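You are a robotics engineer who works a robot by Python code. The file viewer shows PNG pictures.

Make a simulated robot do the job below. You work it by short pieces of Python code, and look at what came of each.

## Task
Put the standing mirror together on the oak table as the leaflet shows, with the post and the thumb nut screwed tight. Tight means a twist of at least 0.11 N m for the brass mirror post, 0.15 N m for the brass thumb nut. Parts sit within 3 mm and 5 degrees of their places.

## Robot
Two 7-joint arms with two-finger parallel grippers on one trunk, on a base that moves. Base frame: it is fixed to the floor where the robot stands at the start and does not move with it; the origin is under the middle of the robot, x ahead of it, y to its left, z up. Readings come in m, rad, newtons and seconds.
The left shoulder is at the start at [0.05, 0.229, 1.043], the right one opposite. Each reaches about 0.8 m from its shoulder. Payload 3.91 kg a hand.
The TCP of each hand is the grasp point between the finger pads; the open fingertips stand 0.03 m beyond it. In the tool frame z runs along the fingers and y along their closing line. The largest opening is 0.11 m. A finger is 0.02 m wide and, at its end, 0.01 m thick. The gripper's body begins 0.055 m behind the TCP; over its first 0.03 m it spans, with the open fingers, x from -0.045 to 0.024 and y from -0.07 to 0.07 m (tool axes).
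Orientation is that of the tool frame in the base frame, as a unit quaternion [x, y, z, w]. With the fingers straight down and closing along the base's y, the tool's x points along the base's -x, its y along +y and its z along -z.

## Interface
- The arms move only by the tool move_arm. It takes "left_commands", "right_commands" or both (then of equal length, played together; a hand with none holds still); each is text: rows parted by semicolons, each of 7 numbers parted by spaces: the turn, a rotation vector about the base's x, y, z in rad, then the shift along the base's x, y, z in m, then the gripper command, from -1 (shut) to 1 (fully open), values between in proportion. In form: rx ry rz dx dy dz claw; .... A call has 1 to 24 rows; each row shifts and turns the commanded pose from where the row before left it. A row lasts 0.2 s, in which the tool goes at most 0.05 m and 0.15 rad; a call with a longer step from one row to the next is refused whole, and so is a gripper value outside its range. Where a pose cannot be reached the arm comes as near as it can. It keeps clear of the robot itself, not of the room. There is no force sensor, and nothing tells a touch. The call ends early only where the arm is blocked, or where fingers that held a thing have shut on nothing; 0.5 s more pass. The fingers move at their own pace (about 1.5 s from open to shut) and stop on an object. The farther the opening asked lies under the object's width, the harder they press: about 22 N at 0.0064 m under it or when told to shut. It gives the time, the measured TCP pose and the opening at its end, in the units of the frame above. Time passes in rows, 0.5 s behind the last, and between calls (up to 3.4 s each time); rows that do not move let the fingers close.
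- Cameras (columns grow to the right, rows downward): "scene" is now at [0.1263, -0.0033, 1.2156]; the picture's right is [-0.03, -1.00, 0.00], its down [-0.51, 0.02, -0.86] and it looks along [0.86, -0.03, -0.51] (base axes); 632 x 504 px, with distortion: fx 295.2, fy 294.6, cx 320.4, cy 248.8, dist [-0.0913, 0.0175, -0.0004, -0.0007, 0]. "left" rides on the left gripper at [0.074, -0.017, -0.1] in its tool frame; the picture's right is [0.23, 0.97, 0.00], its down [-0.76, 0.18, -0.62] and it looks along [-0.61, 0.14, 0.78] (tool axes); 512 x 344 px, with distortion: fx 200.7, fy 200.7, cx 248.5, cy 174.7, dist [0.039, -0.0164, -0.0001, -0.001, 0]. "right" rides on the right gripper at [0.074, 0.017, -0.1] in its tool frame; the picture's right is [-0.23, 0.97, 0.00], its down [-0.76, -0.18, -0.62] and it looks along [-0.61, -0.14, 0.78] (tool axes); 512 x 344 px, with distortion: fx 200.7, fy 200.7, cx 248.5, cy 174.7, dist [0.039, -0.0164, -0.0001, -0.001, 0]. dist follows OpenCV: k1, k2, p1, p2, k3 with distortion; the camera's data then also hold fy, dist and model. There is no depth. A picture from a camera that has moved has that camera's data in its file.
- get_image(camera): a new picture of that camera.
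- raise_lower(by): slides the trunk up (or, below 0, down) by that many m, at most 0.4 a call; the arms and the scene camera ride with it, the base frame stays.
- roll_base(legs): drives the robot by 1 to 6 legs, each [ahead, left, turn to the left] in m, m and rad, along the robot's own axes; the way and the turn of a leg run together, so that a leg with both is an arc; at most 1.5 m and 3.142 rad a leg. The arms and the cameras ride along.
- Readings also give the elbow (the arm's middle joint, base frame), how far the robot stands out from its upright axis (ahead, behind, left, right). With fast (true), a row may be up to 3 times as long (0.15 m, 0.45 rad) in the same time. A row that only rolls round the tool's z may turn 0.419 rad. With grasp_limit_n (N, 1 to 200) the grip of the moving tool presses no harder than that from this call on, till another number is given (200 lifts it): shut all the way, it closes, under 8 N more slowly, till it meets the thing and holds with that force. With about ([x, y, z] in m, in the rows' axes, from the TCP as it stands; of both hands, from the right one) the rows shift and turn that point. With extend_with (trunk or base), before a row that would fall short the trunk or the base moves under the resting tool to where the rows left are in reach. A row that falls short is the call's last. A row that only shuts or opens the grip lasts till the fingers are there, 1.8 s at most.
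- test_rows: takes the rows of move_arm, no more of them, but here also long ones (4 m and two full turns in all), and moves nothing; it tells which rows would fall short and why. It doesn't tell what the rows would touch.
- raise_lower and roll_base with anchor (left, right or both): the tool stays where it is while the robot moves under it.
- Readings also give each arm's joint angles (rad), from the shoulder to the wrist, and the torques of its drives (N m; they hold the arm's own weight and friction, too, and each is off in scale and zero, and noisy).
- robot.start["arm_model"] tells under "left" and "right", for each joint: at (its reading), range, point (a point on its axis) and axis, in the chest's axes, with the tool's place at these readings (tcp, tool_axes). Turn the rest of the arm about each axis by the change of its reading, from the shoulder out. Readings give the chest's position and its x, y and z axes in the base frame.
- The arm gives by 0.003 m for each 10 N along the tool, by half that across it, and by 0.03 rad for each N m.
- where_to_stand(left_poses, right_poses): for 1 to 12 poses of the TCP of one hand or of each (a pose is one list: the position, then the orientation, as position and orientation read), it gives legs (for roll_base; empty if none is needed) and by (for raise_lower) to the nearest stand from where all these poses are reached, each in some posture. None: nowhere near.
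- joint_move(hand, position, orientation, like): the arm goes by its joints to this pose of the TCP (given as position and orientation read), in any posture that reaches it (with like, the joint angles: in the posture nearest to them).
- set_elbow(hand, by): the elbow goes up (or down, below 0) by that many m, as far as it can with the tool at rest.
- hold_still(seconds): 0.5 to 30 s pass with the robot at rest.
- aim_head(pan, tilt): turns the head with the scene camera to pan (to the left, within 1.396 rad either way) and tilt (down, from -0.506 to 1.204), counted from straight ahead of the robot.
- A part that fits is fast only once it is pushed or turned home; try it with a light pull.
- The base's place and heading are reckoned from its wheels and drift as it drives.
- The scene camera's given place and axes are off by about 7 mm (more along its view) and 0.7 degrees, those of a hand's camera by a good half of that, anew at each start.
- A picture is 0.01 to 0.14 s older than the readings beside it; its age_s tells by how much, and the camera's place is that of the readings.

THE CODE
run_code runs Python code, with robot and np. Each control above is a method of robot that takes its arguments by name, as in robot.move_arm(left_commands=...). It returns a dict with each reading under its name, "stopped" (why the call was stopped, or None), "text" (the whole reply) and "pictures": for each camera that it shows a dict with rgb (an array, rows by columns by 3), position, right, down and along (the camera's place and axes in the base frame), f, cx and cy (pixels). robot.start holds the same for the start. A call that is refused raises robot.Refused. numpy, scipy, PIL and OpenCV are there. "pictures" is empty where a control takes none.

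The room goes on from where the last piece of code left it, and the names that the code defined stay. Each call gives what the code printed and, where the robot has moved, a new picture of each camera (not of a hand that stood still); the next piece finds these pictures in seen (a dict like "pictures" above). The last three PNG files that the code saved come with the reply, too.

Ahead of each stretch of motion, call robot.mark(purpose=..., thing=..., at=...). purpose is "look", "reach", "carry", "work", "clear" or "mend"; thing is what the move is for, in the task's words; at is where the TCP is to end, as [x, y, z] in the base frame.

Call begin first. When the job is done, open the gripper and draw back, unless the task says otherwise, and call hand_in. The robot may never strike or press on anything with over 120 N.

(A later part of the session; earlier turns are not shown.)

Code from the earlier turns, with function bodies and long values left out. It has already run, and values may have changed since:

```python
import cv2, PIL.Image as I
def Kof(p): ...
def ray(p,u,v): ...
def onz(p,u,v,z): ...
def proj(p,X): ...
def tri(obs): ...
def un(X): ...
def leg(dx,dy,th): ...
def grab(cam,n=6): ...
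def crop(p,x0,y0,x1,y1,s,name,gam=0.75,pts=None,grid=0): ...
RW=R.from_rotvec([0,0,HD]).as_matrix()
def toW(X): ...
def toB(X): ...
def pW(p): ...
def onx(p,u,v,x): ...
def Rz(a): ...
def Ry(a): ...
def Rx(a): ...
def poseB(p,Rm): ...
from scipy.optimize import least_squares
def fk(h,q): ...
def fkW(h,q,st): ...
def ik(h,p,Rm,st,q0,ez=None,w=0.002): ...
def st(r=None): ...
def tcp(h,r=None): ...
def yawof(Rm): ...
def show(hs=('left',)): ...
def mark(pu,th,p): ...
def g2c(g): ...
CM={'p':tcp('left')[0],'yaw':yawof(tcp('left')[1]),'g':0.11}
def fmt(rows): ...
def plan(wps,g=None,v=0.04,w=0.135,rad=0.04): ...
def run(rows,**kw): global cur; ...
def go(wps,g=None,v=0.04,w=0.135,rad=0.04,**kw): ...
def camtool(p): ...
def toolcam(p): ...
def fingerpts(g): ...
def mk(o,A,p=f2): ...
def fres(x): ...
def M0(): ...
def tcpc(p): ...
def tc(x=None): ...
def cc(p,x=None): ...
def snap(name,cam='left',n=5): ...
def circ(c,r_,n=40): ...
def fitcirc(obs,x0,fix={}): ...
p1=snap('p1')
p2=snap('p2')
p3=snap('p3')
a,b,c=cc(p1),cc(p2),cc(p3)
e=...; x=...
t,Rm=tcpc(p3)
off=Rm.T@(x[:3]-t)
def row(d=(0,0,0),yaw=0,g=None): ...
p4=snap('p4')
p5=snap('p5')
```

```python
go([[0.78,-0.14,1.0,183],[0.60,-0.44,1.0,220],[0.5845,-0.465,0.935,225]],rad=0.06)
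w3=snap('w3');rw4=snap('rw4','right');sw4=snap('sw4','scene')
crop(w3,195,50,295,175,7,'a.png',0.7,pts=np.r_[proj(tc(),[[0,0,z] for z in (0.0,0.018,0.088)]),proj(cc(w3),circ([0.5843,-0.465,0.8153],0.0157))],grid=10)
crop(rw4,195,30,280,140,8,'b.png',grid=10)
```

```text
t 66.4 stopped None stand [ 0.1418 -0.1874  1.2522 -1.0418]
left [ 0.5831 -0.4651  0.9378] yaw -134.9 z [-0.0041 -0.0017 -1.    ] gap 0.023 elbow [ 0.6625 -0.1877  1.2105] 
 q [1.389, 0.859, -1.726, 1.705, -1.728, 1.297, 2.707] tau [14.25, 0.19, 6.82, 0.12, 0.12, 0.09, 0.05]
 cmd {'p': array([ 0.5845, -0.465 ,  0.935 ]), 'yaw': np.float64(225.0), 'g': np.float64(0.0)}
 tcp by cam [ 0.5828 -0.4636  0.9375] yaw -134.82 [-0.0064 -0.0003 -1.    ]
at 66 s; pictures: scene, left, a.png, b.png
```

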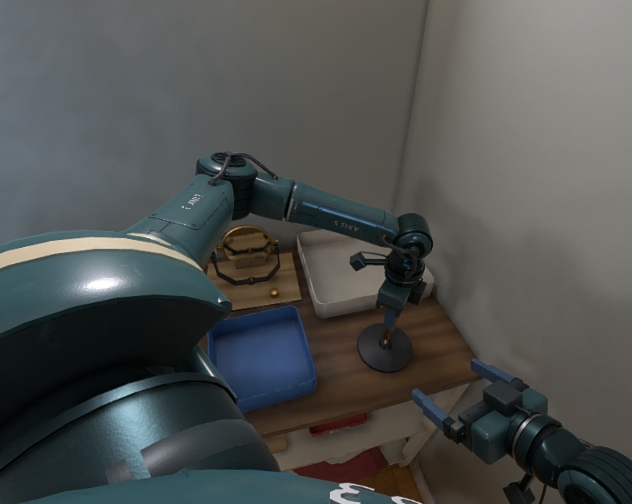

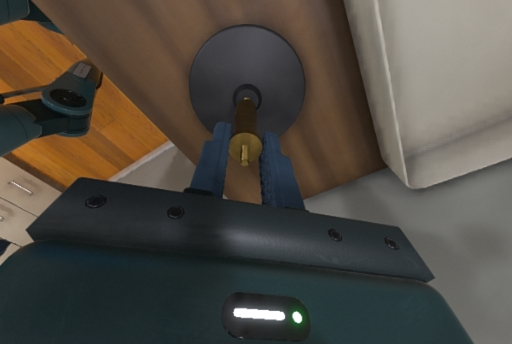

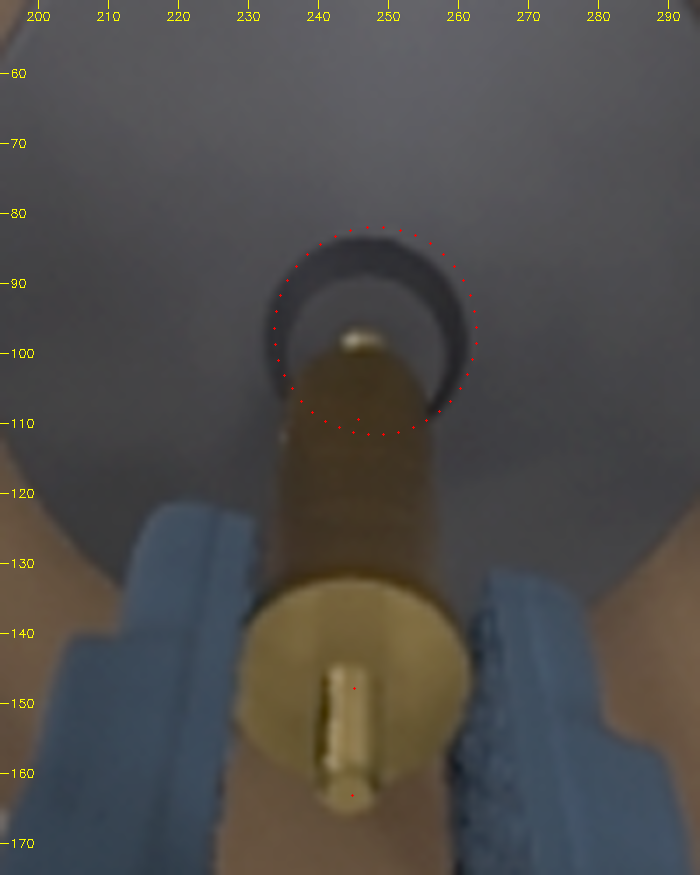

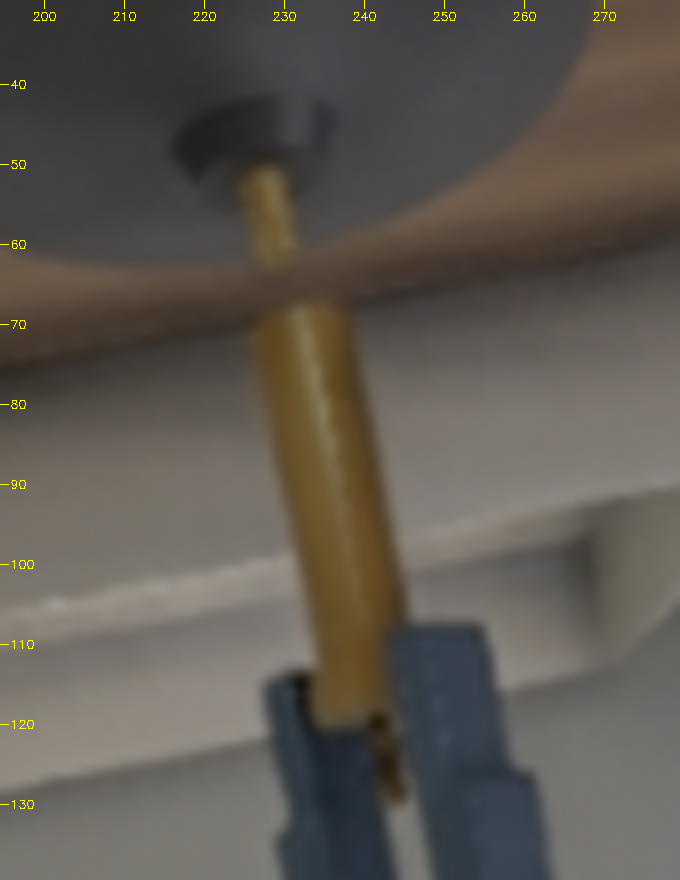

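```python
c=cc(w3)
xb,e=fitcirc([(c,[(232.3,98),(261.3,98),(246.8,83.3),(256,108.8),(235,106.5)])],[.58,-.46,.815,.0157],{2:0.8153});print(xb,e)
xb2,e=fitcirc([(c,[(235.4,100),(258.2,100),(246.8,88.9)])],[.58,-.46,.815,.012],{2:0.8222});print(xb2,e)
t,Rm=tcpc(w3)
xp,e=fitcirc([(c,[(235.7,108),(255.7,108),(245.7,98.8)])],[.58,-.46,.85,.01],{2:t[2]-0.088});print(xp,e,'axis',t+Rm[:,2]*.088)
print('left: stud-post',(xb+xb2)[:2]/2-xp[:2])
s_=onx(rw4,229,61.8,0.5843);s0_=onx(rw4,227.7,51.5,0.5843);p_=onx(rw4,232.2,70.5,0.5843);p2_=onx(rw4,238.3,103,0.5843)
print(s0_,s_,p_,p2_)
```

```text
[ 0.5823 -0.4651  0.8153  0.0157] [ 0.   0.2 -0.1 -0.2  0.1  0. ]
[ 0.5824 -0.4653  0.8222  0.0122] [-0.  0. -0.  0.]
[ 0.5826 -0.4633  0.8495  0.0096] [-0.  0.  0.  0.] axis [ 0.5823 -0.4637  0.8495]
left: stud-post [-0.0002 -0.0019]
[ 0.5843 -0.4742  0.8207] [ 0.5843 -0.4753  0.8346] [ 0.5843 -0.4732  0.8471] [ 0.5843 -0.4739  0.8936]
at 66 s; pictures: none, as the robot has not moved
```

```python
def pair(nl,box_l=(195,70,295,175),box_r=(195,30,280,135),s=7,name='a.png'):
    l=snap(nl);r_=snap('r'+nl,'right')
    crop(l,*box_l,s,'/tmp/l.jpg',0.7,grid=10);crop(r_,*box_r,s,'/tmp/r.jpg',0.7,grid=10)
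    A,B=I.open('/tmp/l.jpg'),I.open('/tmp/r.jpg');o=I.new('RGB',(A.width+B.width,max(A.height,B.height)));o.paste(A,(0,0));o.paste(B,(A.width,0));o.save(name)
    return l,r_
run([row((0,-0.002,-0.005)),row((0,0,-0.005)),row((0,0,-0.003)),row((0,0,-0.003)),row((0,0,-0.002)),row((0,0,-0.002))])
w4,rw5=pair('w4')
```

```text
t 67.9 stopped None stand [ 0.1418 -0.1874  1.2523 -1.0419]
left [ 0.5829 -0.4656  0.9155] yaw -134.9 z [-0.0042 -0.0017 -1.    ] gap 0.023 elbow [ 0.6604 -0.19    1.203 ] 
 q [1.351, 0.838, -1.735, 1.669, -1.751, 1.258, 2.698] tau [13.43, 0.42, 6.55, 0.13, 0.06, -0.02, 0.03]
 cmd {'p': array([ 0.5845, -0.467 ,  0.915 ]), 'yaw': np.float64(225.0), 'g': np.float64(0.0)}
 tcp by cam [ 0.583  -0.4649  0.9156] yaw -134.92 [-0.0051 -0.0019 -1.    ]
at 68 s; pictures: scene, left, a.png
```

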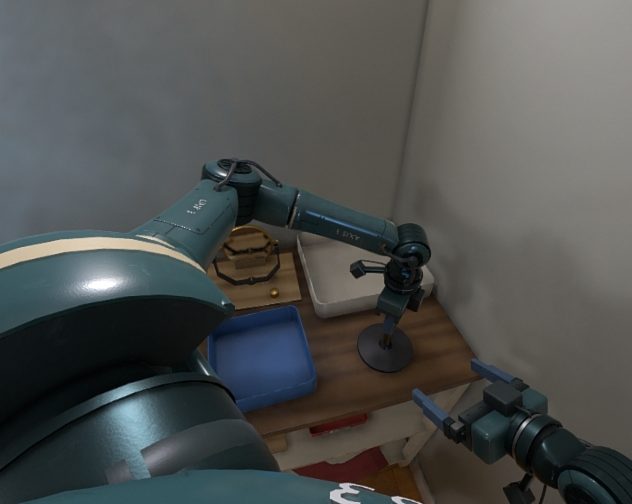

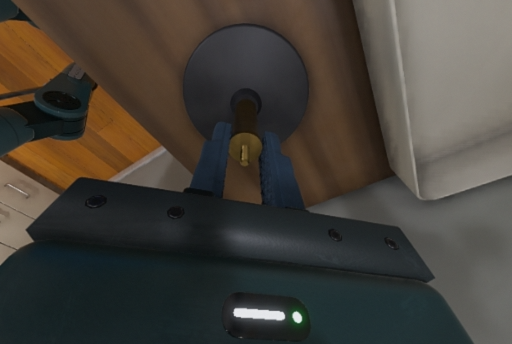

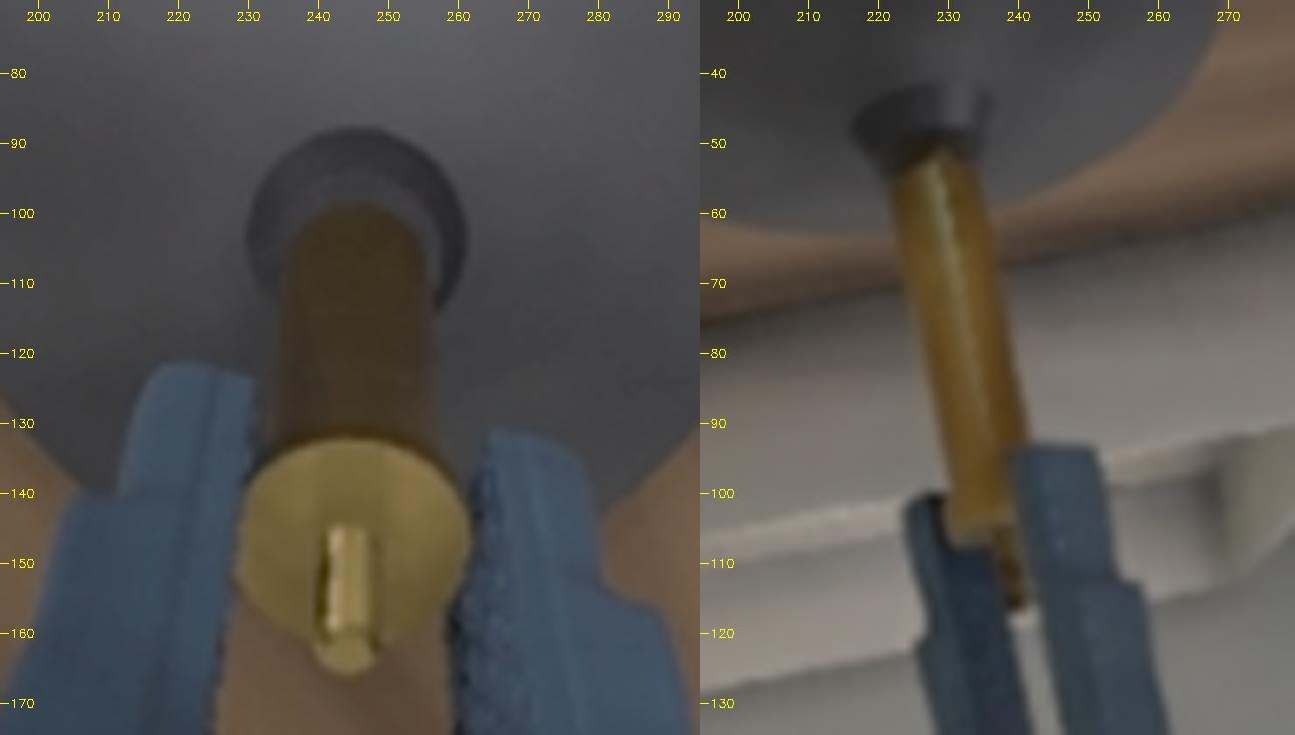

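```python
mark('work','brass mirror post',[0.583,-0.4655,0.911])
run([row((0,0,-0.002)),row((0,0,-0.0015))])
w5,rw6=pair('w5')
```

```text
t 68.6 stopped None stand [ 0.1415 -0.1872  1.2523 -1.0418]
left [ 0.5833 -0.4658  0.9133] yaw -134.9 z [-0.004   0.0003 -1.    ] gap 0.023 elbow [ 0.6618 -0.1916  1.2021] 
 q [1.346, 0.836, -1.737, 1.663, -1.754, 1.257, 2.698] tau [11.88, 0.2, 5.49, -0.15, 0.08, -0.12, -0.05]
 cmd {'p': array([ 0.5845, -0.467 ,  0.9115]), 'yaw': np.float64(225.0), 'g': np.float64(0.0)}
 tcp by cam [ 0.583  -0.465   0.9134] yaw -134.85 [-0.0041 -0.0009 -1.    ]
at 69 s; pictures: scene, a.png
```

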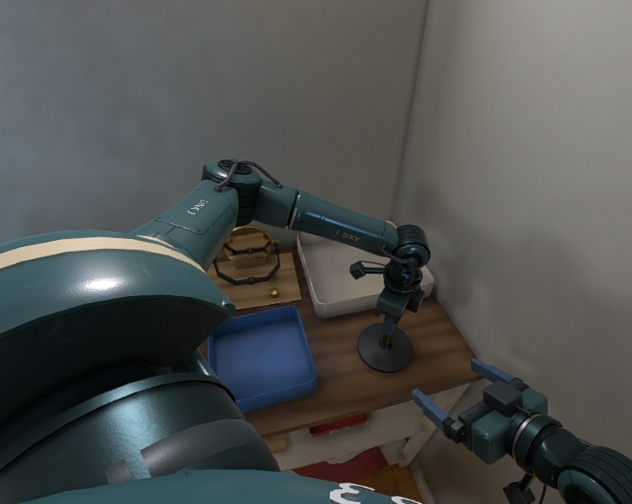

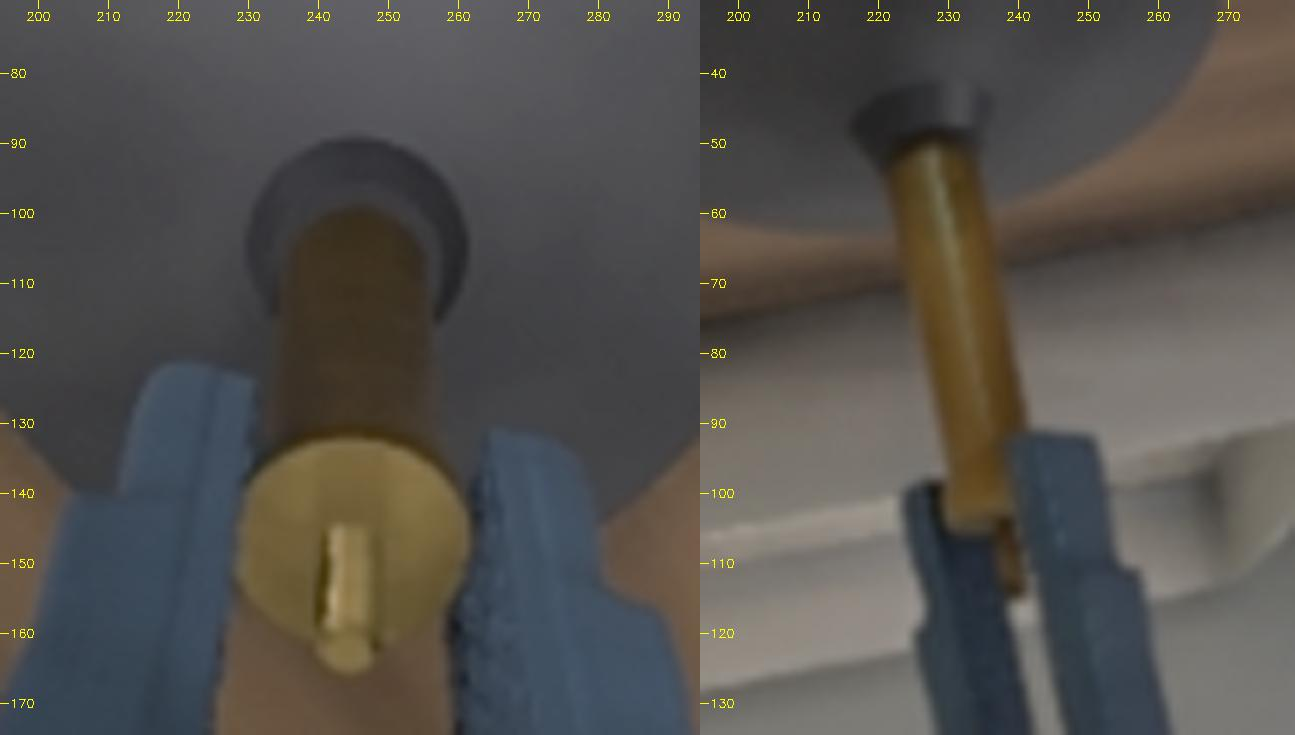

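```python
def turn(deg,step=17,g=None):
    n=1
    while True:
        wt=np.array([min(1,(i+1)/2,(n-i)/2) for i in range(n)])
        if wt.sum()*step>=abs(deg): break
        n+=1
    return [row(yaw=deg*x/wt.sum(),g=g) for x in wt]
rows=[row((0,0,-0.001),-5)]+turn(-150)
print(robot.test_rows(left_commands=fmt(rows+[row(yaw=-150)]))['text'])
run(rows,grasp_limit_n=14)
w6,rw7=pair('w6')
```

```text
every row is in reach
t 71.2 stopped None stand [ 0.1425 -0.1875  1.2502 -1.0419]
left [ 0.5817 -0.4666  0.913 ] yaw 69.9 z [ 0.002   0.0003 -1.    ] gap 0.0233 elbow [ 0.6635 -0.1985  1.2161] 
 q [1.452, 0.819, -1.876, 1.672, -1.703, 1.19, 0.012] tau [11.31, 0.65, 4.49, -0.55, 0.07, 0.42, -0.04]
 cmd {'p': array([ 0.5845, -0.467 ,  0.9105]), 'yaw': np.float64(69.99999999999997), 'g': np.float64(0.0)}
 tcp by cam [ 0.5828 -0.4668  0.9132] yaw 69.82 [ 0.0012 -0.0022 -1.    ]
at 71 s; pictures: scene, left, a.png
```

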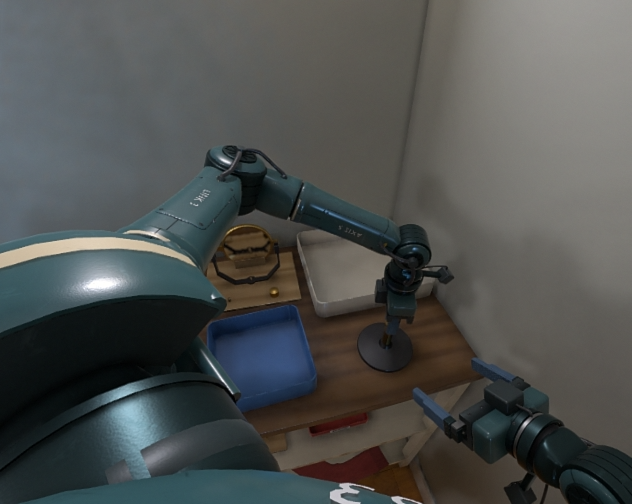

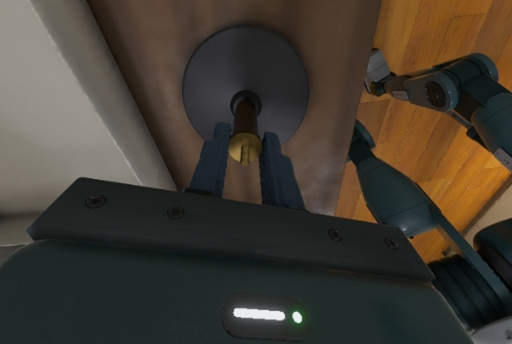

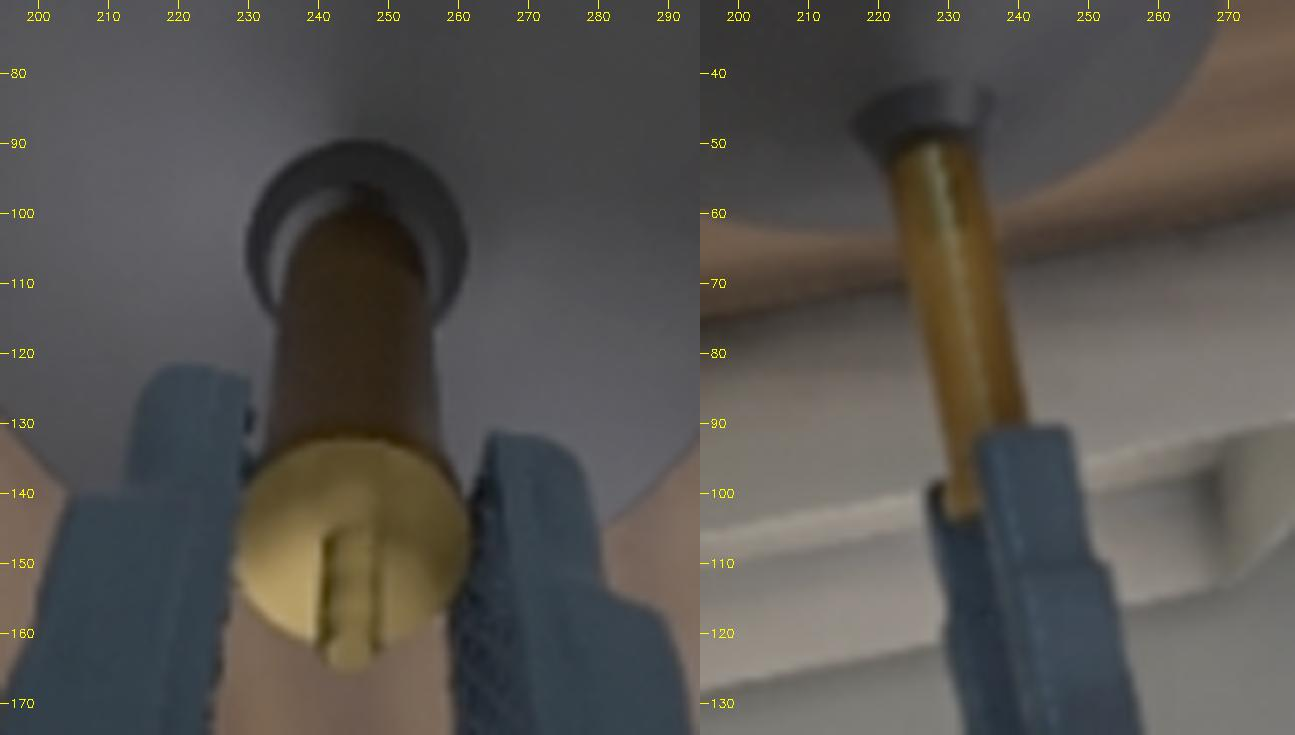

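```python
run(turn(-160))
w7,rw8=pair('w7')
```

```text
t 73.7 stopped None stand [ 0.1416 -0.1872  1.2542 -1.0418]
left [ 0.5836 -0.4663  0.9128] yaw -90.1 z [-0.0013 -0.0025 -1.    ] gap 0.0233 elbow [ 0.6609 -0.203   1.2264] 
 q [1.477, 0.81, -1.93, 1.665, -1.684, 1.147, -2.78] tau [12.11, 0.47, 4.43, -0.1, 0.16, 0.17, -0.09]
 cmd {'p': array([ 0.5845, -0.467 ,  0.9105]), 'yaw': np.float64(-90.00000000000006), 'g': np.float64(0.0)}
 tcp by cam [ 0.5828 -0.4647  0.9128] yaw -90.06 [ 0.0003 -0.0039 -1.    ]
at 74 s; pictures: scene, left, a.png
```

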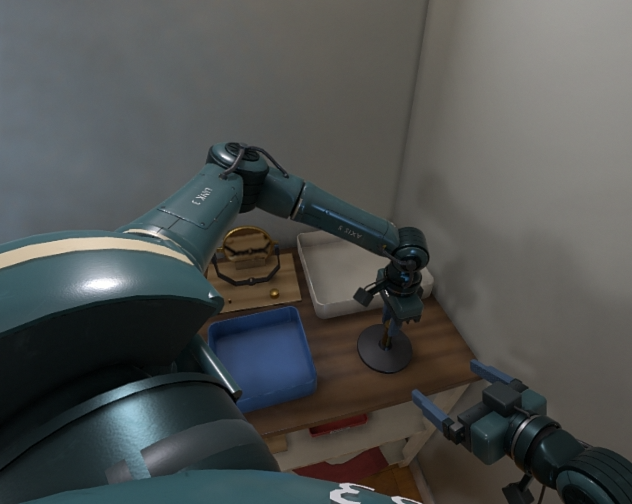

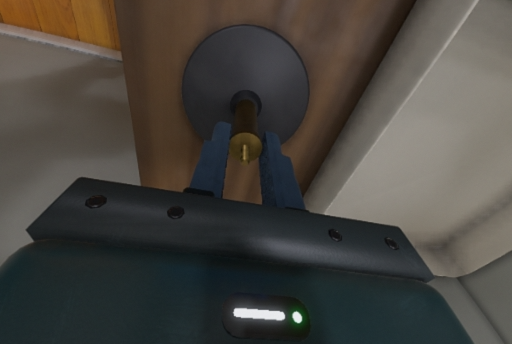

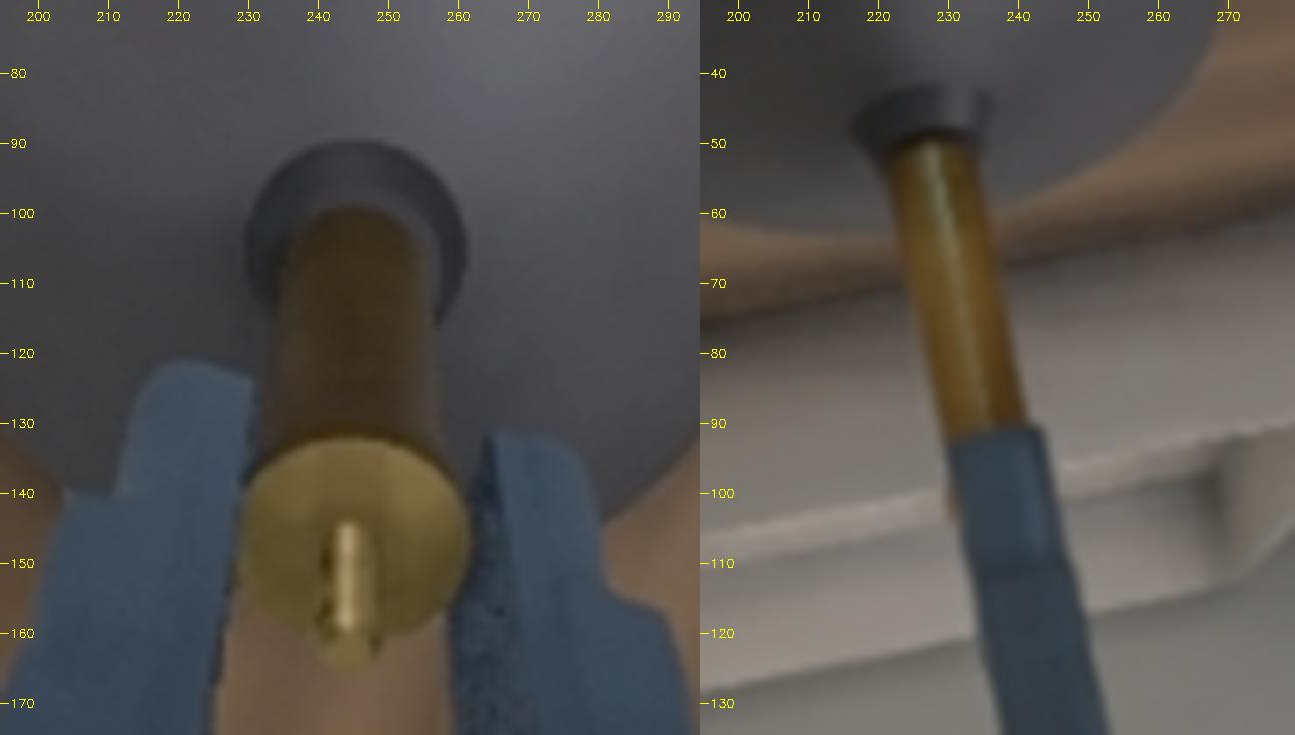

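```python
run([row((0,0,0.002)),row(g=0.036)]+turn(315,step=23,g=0.036)+[row(g=0.036),row(g=0)])
w8,rw9=pair('w8',name='a.png')
run([row((0,0,-0.0027),-5)]+turn(-150))
w9,rw10=pair('w9',name='b.png')
```

```text
t 78.7 stopped None stand [ 0.1403 -0.187   1.2518 -1.0418]
left [ 0.5825 -0.4669  0.9132] yaw -135.2 z [-0.0003 -0.004  -1.    ] gap 0.0229 elbow [ 0.6619 -0.1896  1.1977] 
 q [1.339, 0.84, -1.726, 1.67, -1.766, 1.26, 2.698] tau [13.37, 0.9, 6.04, 0.25, 0.03, 0.01, 0.02]
 cmd {'p': array([ 0.5845, -0.467 ,  0.9125]), 'yaw': np.float64(224.99999999999994), 'g': np.float64(0.0)}
 tcp by cam [ 0.583  -0.4651  0.9145] yaw -135.24 [-0.0016 -0.0055 -1.    ]
t 81.4 stopped None stand [ 0.1415 -0.1866  1.2493 -1.0418]
left [ 0.5829 -0.4675  0.9128] yaw 69.8 z [-0.0025  0.0037 -1.    ] gap 0.0229 elbow [ 0.6618 -0.202   1.2207] 
 q [1.459, 0.819, -1.885, 1.669, -1.691, 1.185, 0.002] tau [11.64, 1.03, 4.6, -0.49, -0.2, 0.01, 0.05]
 cmd {'p': array([ 0.5845, -0.467 ,  0.9098]), 'yaw': np.float64(69.99999999999991), 'g': np.float64(0.0)}
 tcp by cam [ 0.5821 -0.4664  0.913 ] yaw 69.70 [-0.003   0.0014 -1.    ]
at 81 s; pictures: scene, left, a.png, b.png
```

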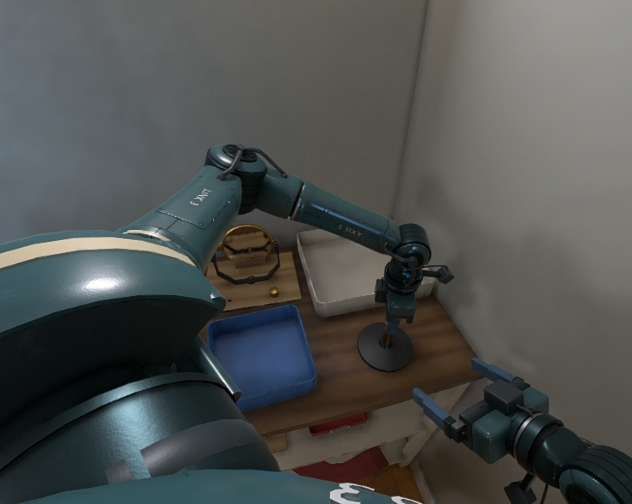

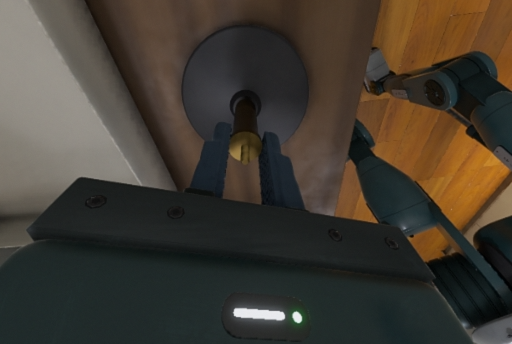

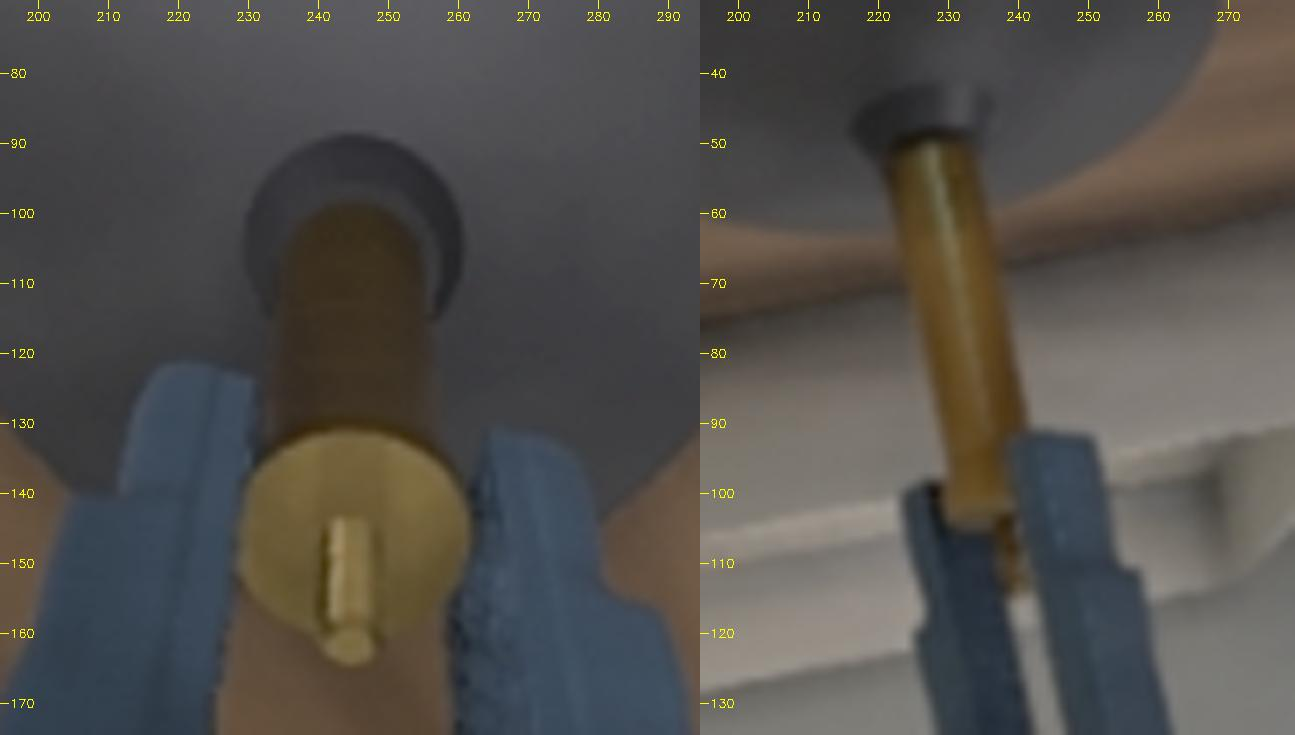

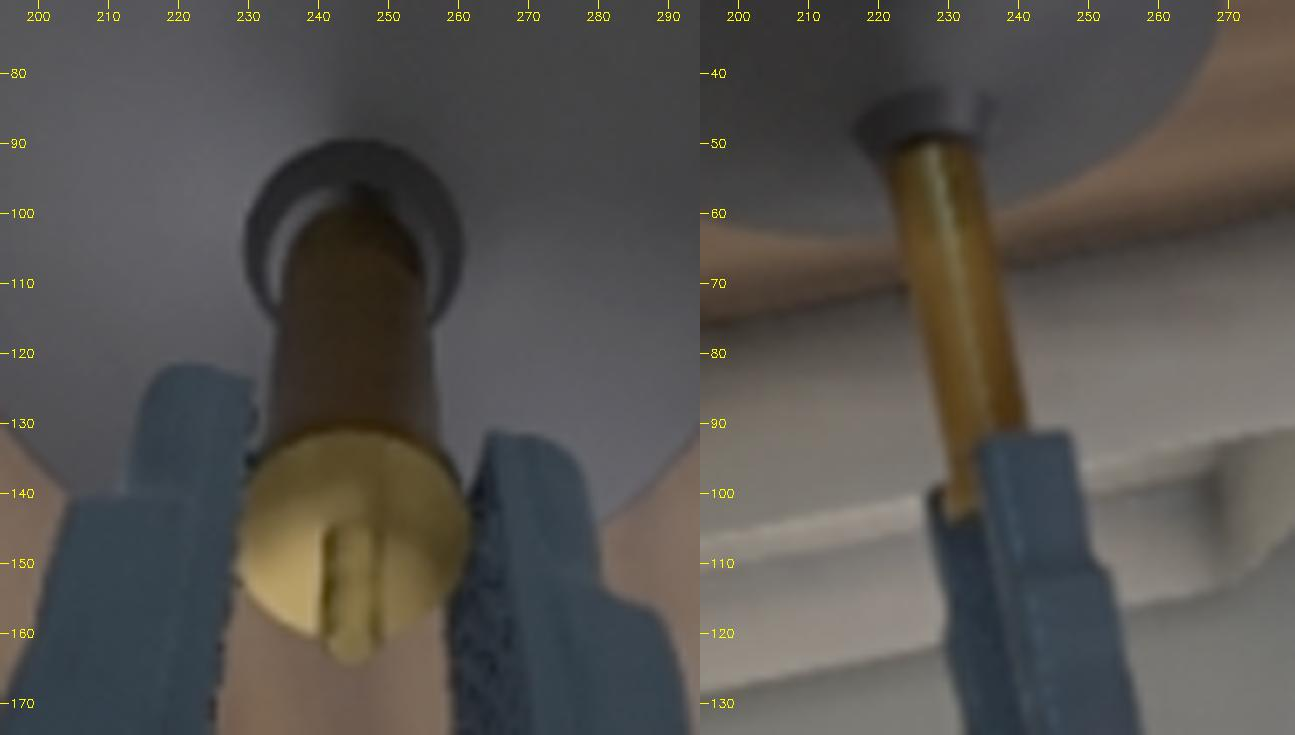

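```python
def shift(p,q,box):
    x0,y0,x1,y1=box
    A=p['rgb'].astype(np.float32);B=q['rgb'].astype(np.float32)
    def f(x):
        M=np.float32([[1,0,x0+x[0]],[0,1,y0+x[1]]])
        from scipy.ndimage import map_coordinates
        yy,xx=np.mgrid[y0:y1,x0:x1]
        W=np.stack([map_coordinates(B[...,k],[yy+x[1],xx+x[0]],order=1) for k in range(3)],-1)
        return (W*x[2]-A[y0:y1,x0:x1]).ravel()
    return least_squares(f,[0.01,0.01,1],diff_step=None).x[:2].round(2)
for a_,b_ in((w5,w8),(w6,w9)):
    print('collar',shift(a_,b_,(232,128,258,140)),'stud',shift(a_,b_,(238,156,252,169)),'boss',shift(a_,b_,(230,85,262,96)),'post end',shift(a_,b_,(236,96,256,108)))
run(turn(-160))
w10,rw11=pair('w10',name='b.png')
a_,b_=w7,w10
print('collar',shift(a_,b_,(232,128,258,140)),'stud',shift(a_,b_,(238,156,252,169)),'boss',shift(a_,b_,(230,85,262,96)),'post end',shift(a_,b_,(236,96,256,108)))
```

```text
collar [ 0.03 -1.  ] stud [ 0.19 -0.49] boss [-0.1  -0.17] post end [ 0.   -0.02]
collar [-0.01 -0.86] stud [ 0.01 -0.07] boss [-0.3  -0.16] post end [-0.33 -0.31]
t 83.9 stopped None stand [ 0.141  -0.1867  1.2547 -1.0418]
left [ 0.5839 -0.4658  0.9127] yaw -90.1 z [-0.0025  0.0013 -1.    ] gap 0.0229 elbow [ 0.6615 -0.2041  1.2294] 
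 q [1.489, 0.805, -1.946, 1.66, -1.67, 1.141, -2.786] tau [11.67, -0.41, 4.6, -0.42, 0.01, -0.17, -0.04]
 cmd {'p': array([ 0.5845, -0.467 ,  0.9098]), 'yaw': np.float64(-90.00000000000011), 'g': np.float64(0.0)}
 tcp by cam [ 0.5833 -0.4653  0.9126] yaw -90.16 [-0.003  -0.0014 -1.    ]
collar [ 0.01 -0.93] stud [ 0.01 -0.68] boss [0.06 0.02] post end [ 0.12 -0.05]
at 84 s; pictures: scene, left, b.png
```

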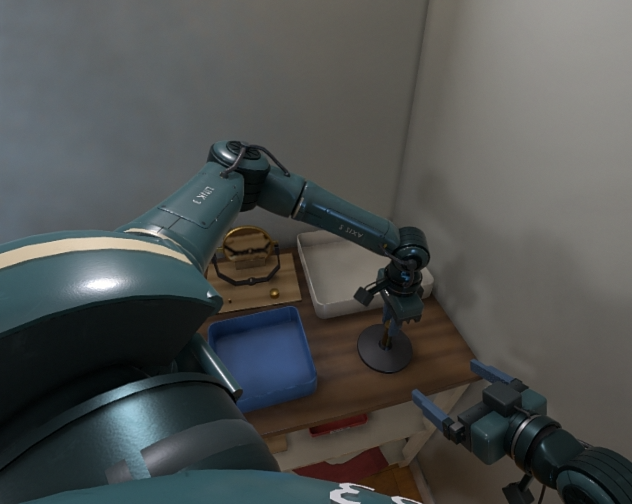

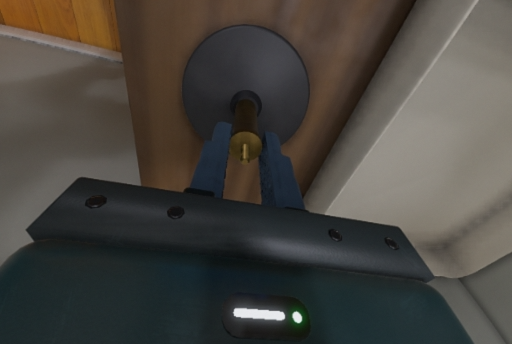

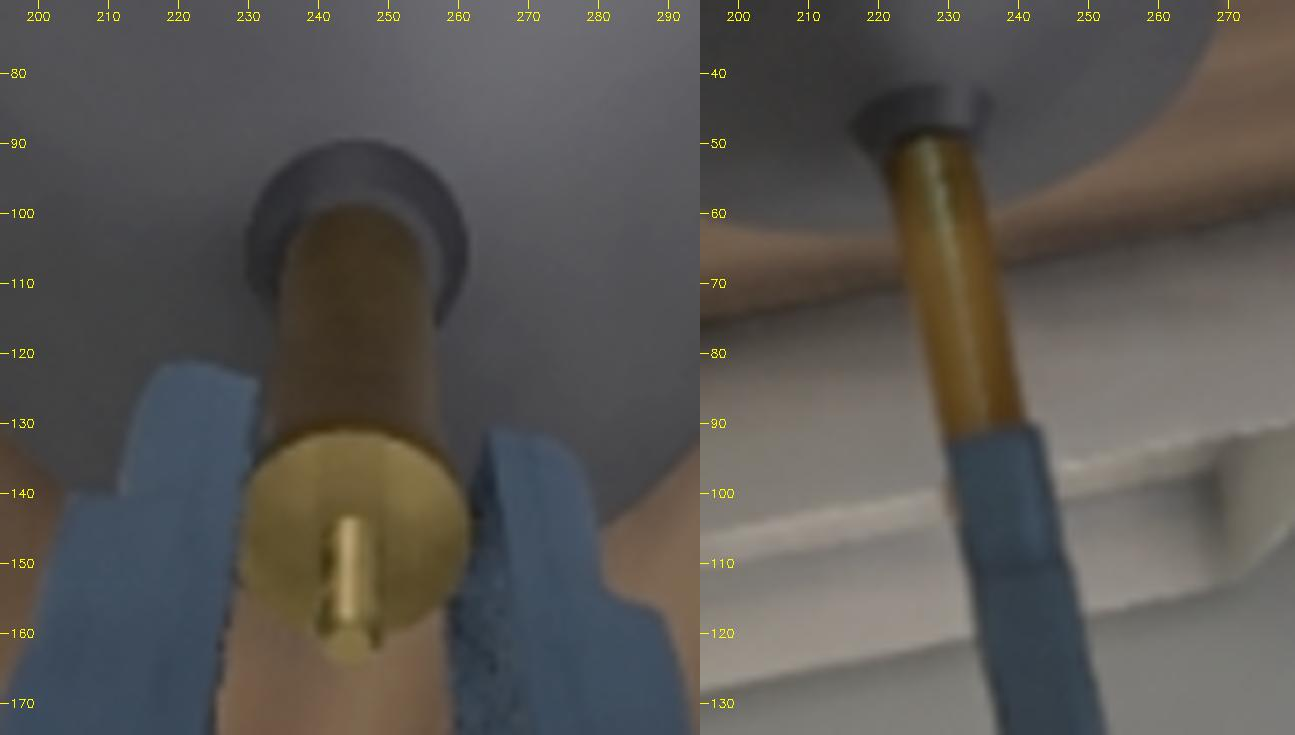

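```python
def prog(a_,b_): print('collar',shift(a_,b_,(232,126,258,140)),'stud',shift(a_,b_,(238,155,252,169)),'boss',shift(a_,b_,(230,85,262,96)))
run([row((0,0,0.0025)),row(g=0.036)]+turn(315,step=23,g=0.036)+[row(g=0.036),row(g=0)])
w11,rw12=pair('w11',name='a.png');prog(w8,w11)
run([row((0,0,-0.0027),-5)]+turn(-150))
w12,rw13=pair('w12',name='b.png');prog(w9,w12)
```

```text
t 88.8 stopped None stand [ 0.1419 -0.1877  1.2529 -1.0418]
left [ 0.5825 -0.4664  0.9132] yaw -134.9 z [ 0.  0. -1.] gap 0.0232 elbow [ 0.66   -0.1956  1.2054] 
 q [1.358, 0.833, -1.756, 1.667, -1.756, 1.244, 2.707] tau [13.48, 1.15, 6.07, 0.22, 0.01, -0.09, 0.0]
 cmd {'p': array([ 0.5845, -0.467 ,  0.9123]), 'yaw': np.float64(224.9999999999999), 'g': np.float64(0.0)}
 tcp by cam [ 0.5831 -0.4649  0.9138] yaw -134.86 [ 0.0004 -0.0021 -1.    ]
collar [ 0.05 -0.88] stud [ 0.02 -0.51] boss [0.01 0.01]
t 91.4 stopped None stand [ 0.1415 -0.1874  1.2533 -1.0418]
left [ 0.5825 -0.4663  0.9127] yaw 69.9 z [-0.0003  0.002  -1.    ] gap 0.0233 elbow [ 0.6594 -0.1997  1.2158] 
 q [1.424, 0.819, -1.852, 1.66, -1.712, 1.197, 0.003] tau [12.15, 0.01, 4.74, 0.07, -0.01, -0.23, -0.03]
 cmd {'p': array([ 0.5845, -0.467 ,  0.9096]), 'yaw': np.float64(69.99999999999986), 'g': np.float64(0.0)}
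 tcp by cam [ 0.5832 -0.4664  0.9126] yaw 69.95 [-0.0002  0.0013 -1.    ]
collar [ 0.08 -0.88] stud [ 0.04 -0.06] boss [-0.02 -0.26]
at 91 s; pictures: scene, left, a.png, b.png
```

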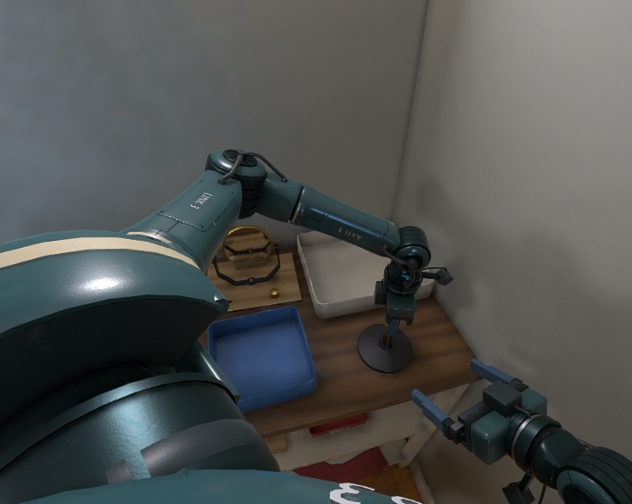

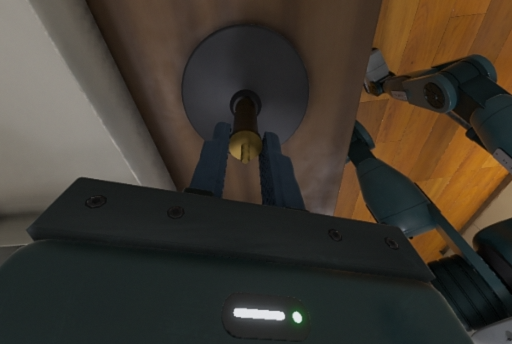

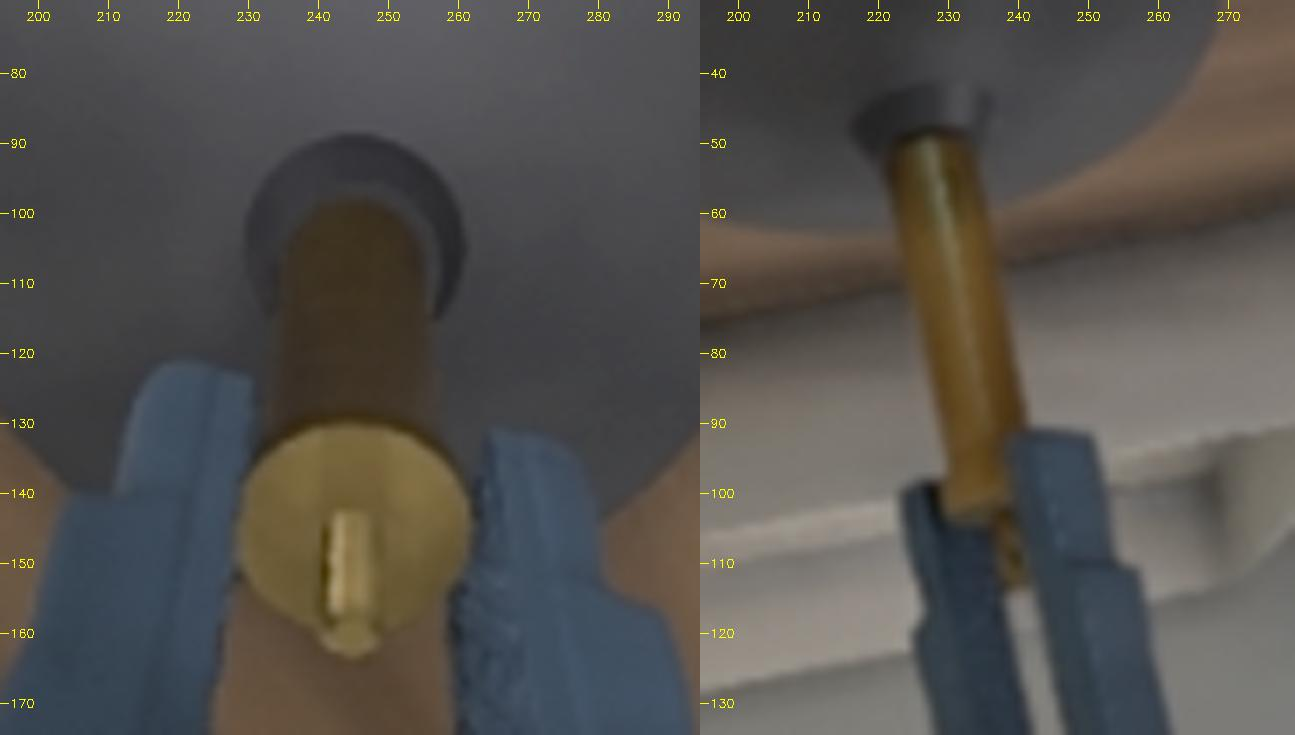

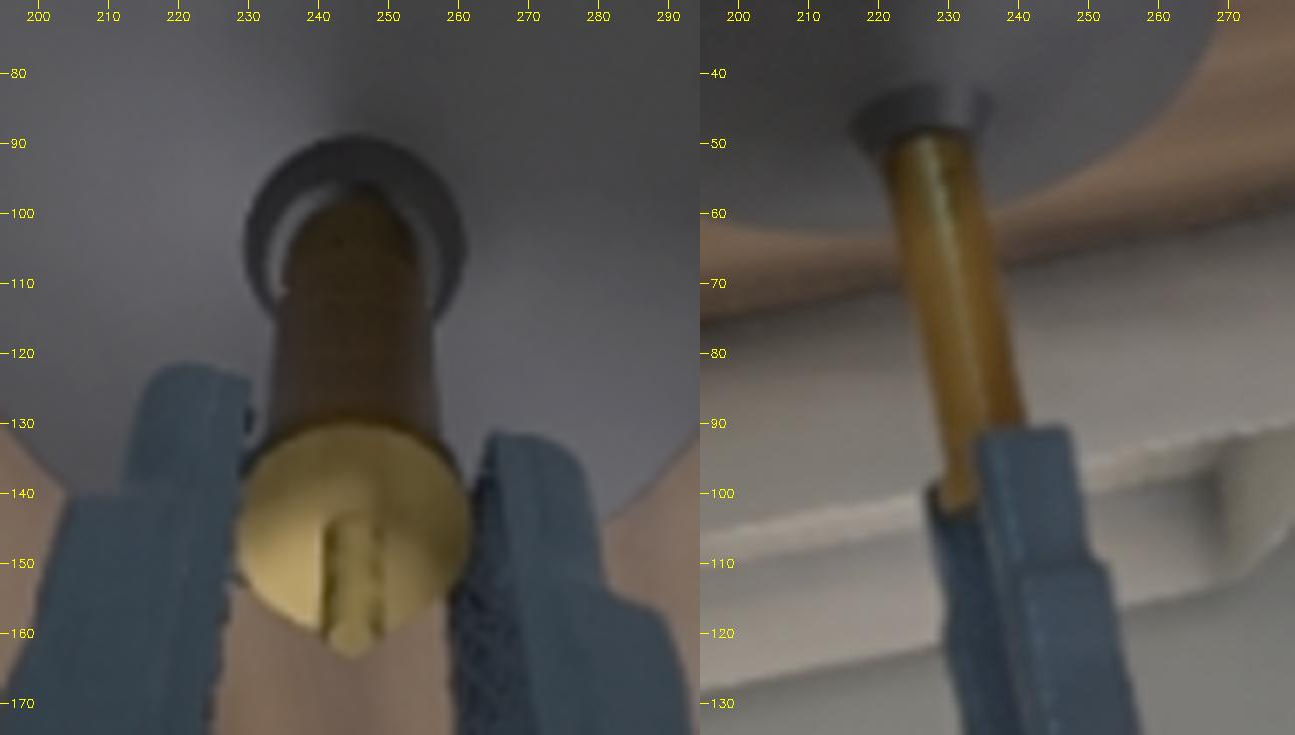

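```python
run(turn(-160))
w13,rw14=pair('w13',name='b.png');prog(w10,w13)
```

```text
t 93.9 stopped None stand [ 0.1417 -0.1876  1.2528 -1.0418]
left [ 0.5835 -0.4663  0.9123] yaw -90.2 z [ 0.0006 -0.0019 -1.    ] gap 0.0233 elbow [ 0.6596 -0.2051  1.2285] 
 q [1.503, 0.801, -1.965, 1.663, -1.667, 1.134, -2.779] tau [12.78, -0.11, 4.83, 0.17, -0.01, -0.06, -0.08]
 cmd {'p': array([ 0.5845, -0.467 ,  0.9096]), 'yaw': np.float64(-90.00000000000017), 'g': np.float64(0.0)}
 tcp by cam [ 0.583  -0.4658  0.9115] yaw -90.03 [-0.     -0.0008 -1.    ]
collar [ 0.05 -0.94] stud [ 0.16 -0.57] boss [-0.12 -0.19]
at 94 s; pictures: scene, left, b.png
```

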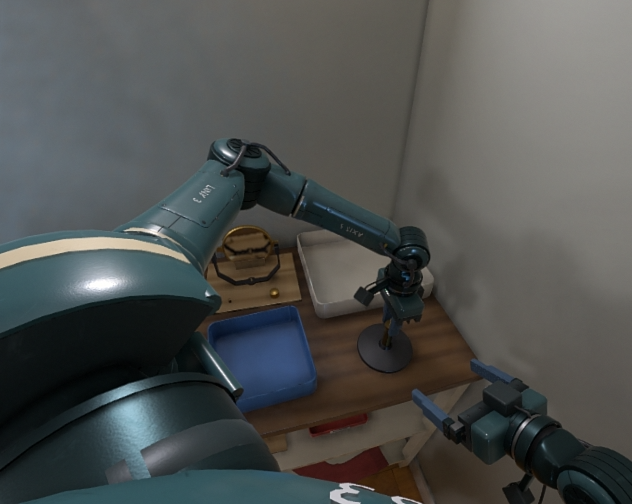

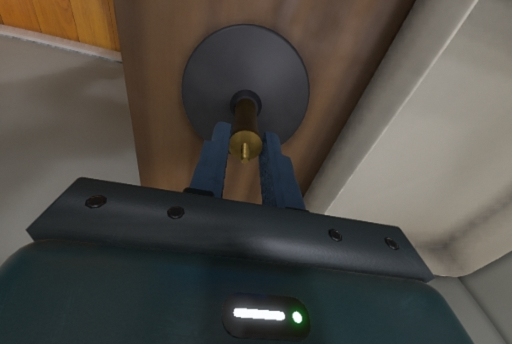

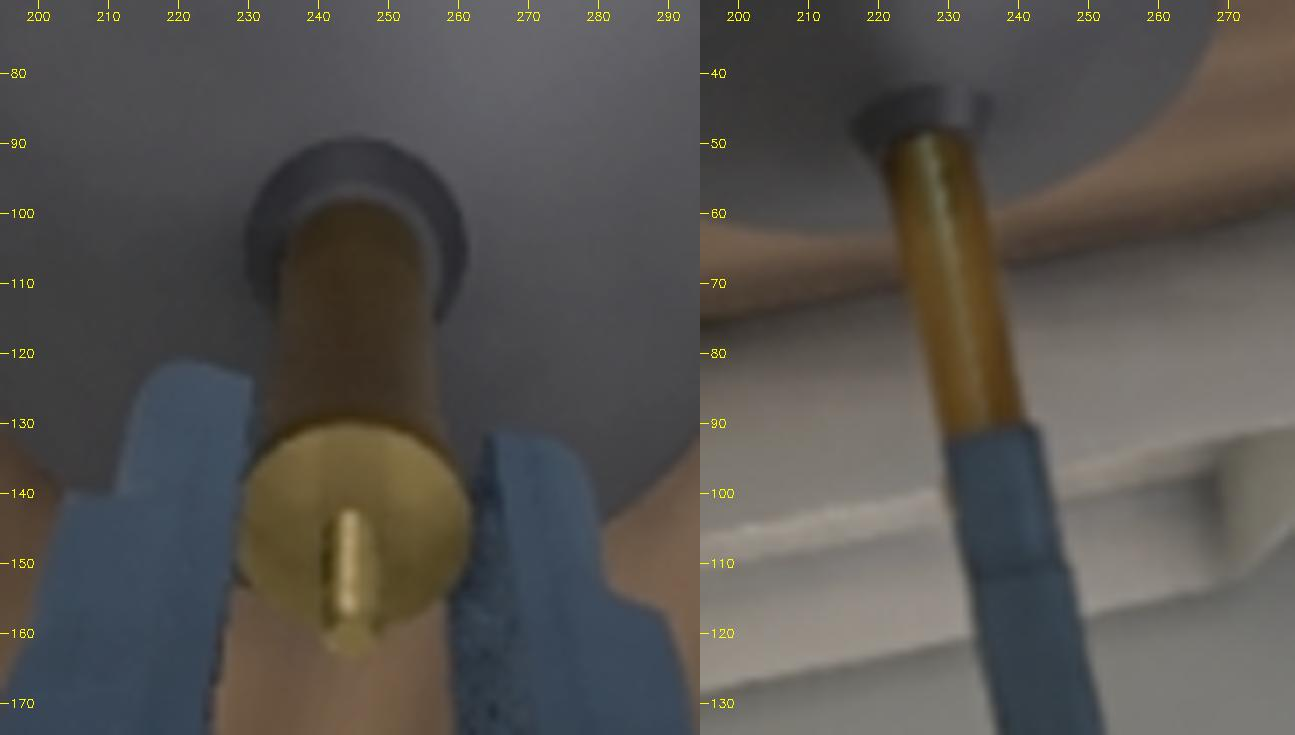

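```python
run([row((0,0,0.0022)),row(g=0.036)]+turn(315,step=23,g=0.036)+[row(g=0.036),row(g=0)])
w14,rw15=pair('w14',name='a.png');prog(w11,w14)
run([row((0,0,-0.003),-5)]+turn(-150,step=14))
w15,rw16=pair('w15',name='b.png');prog(w12,w15)
```

```text
t 98.9 stopped None stand [ 0.1422 -0.1871  1.2535 -1.0418]
left [ 0.5839 -0.4668  0.9132] yaw -135.2 z [ 0.0015 -0.0061 -1.    ] gap 0.0227 elbow [ 0.6636 -0.1918  1.1992] 
 q [1.351, 0.838, -1.744, 1.67, -1.761, 1.25, 2.698] tau [13.9, 1.49, 5.81, 0.29, -0.11, -0.04, -0.04]
 cmd {'p': array([ 0.5845, -0.467 ,  0.9118]), 'yaw': np.float64(224.99999999999983), 'g': np.float64(0.0)}
 tcp by cam [ 0.5831 -0.4647  0.9125] yaw -135.32 [ 0.0004 -0.0054 -1.    ]
collar [-0.04  0.01] stud [0.02 0.01] boss [-0.05  0.07]
t 102.0 stopped None stand [ 0.1417 -0.1876  1.2529 -1.0418]
left [ 0.5838 -0.4672  0.9104] yaw 70.0 z [ 0.0037  0.0025 -1.    ] gap 0.0233 elbow [ 0.6626 -0.2022  1.2157] 
 q [1.431, 0.815, -1.862, 1.66, -1.712, 1.192, 0.009] tau [11.84, 0.47, 5.06, 0.14, -0.06, -0.19, -0.14]
 cmd {'p': array([ 0.5845, -0.467 ,  0.9088]), 'yaw': np.float64(69.9999999999998), 'g': np.float64(0.0)}
 tcp by cam [ 0.5837 -0.4662  0.9117] yaw 69.99 [ 0.0011  0.0008 -1.    ]
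collar [-0.01  0.15] stud [-0.03  0.03] boss [0.12 0.59]
at 102 s; pictures: scene, left, a.png, b.png
```

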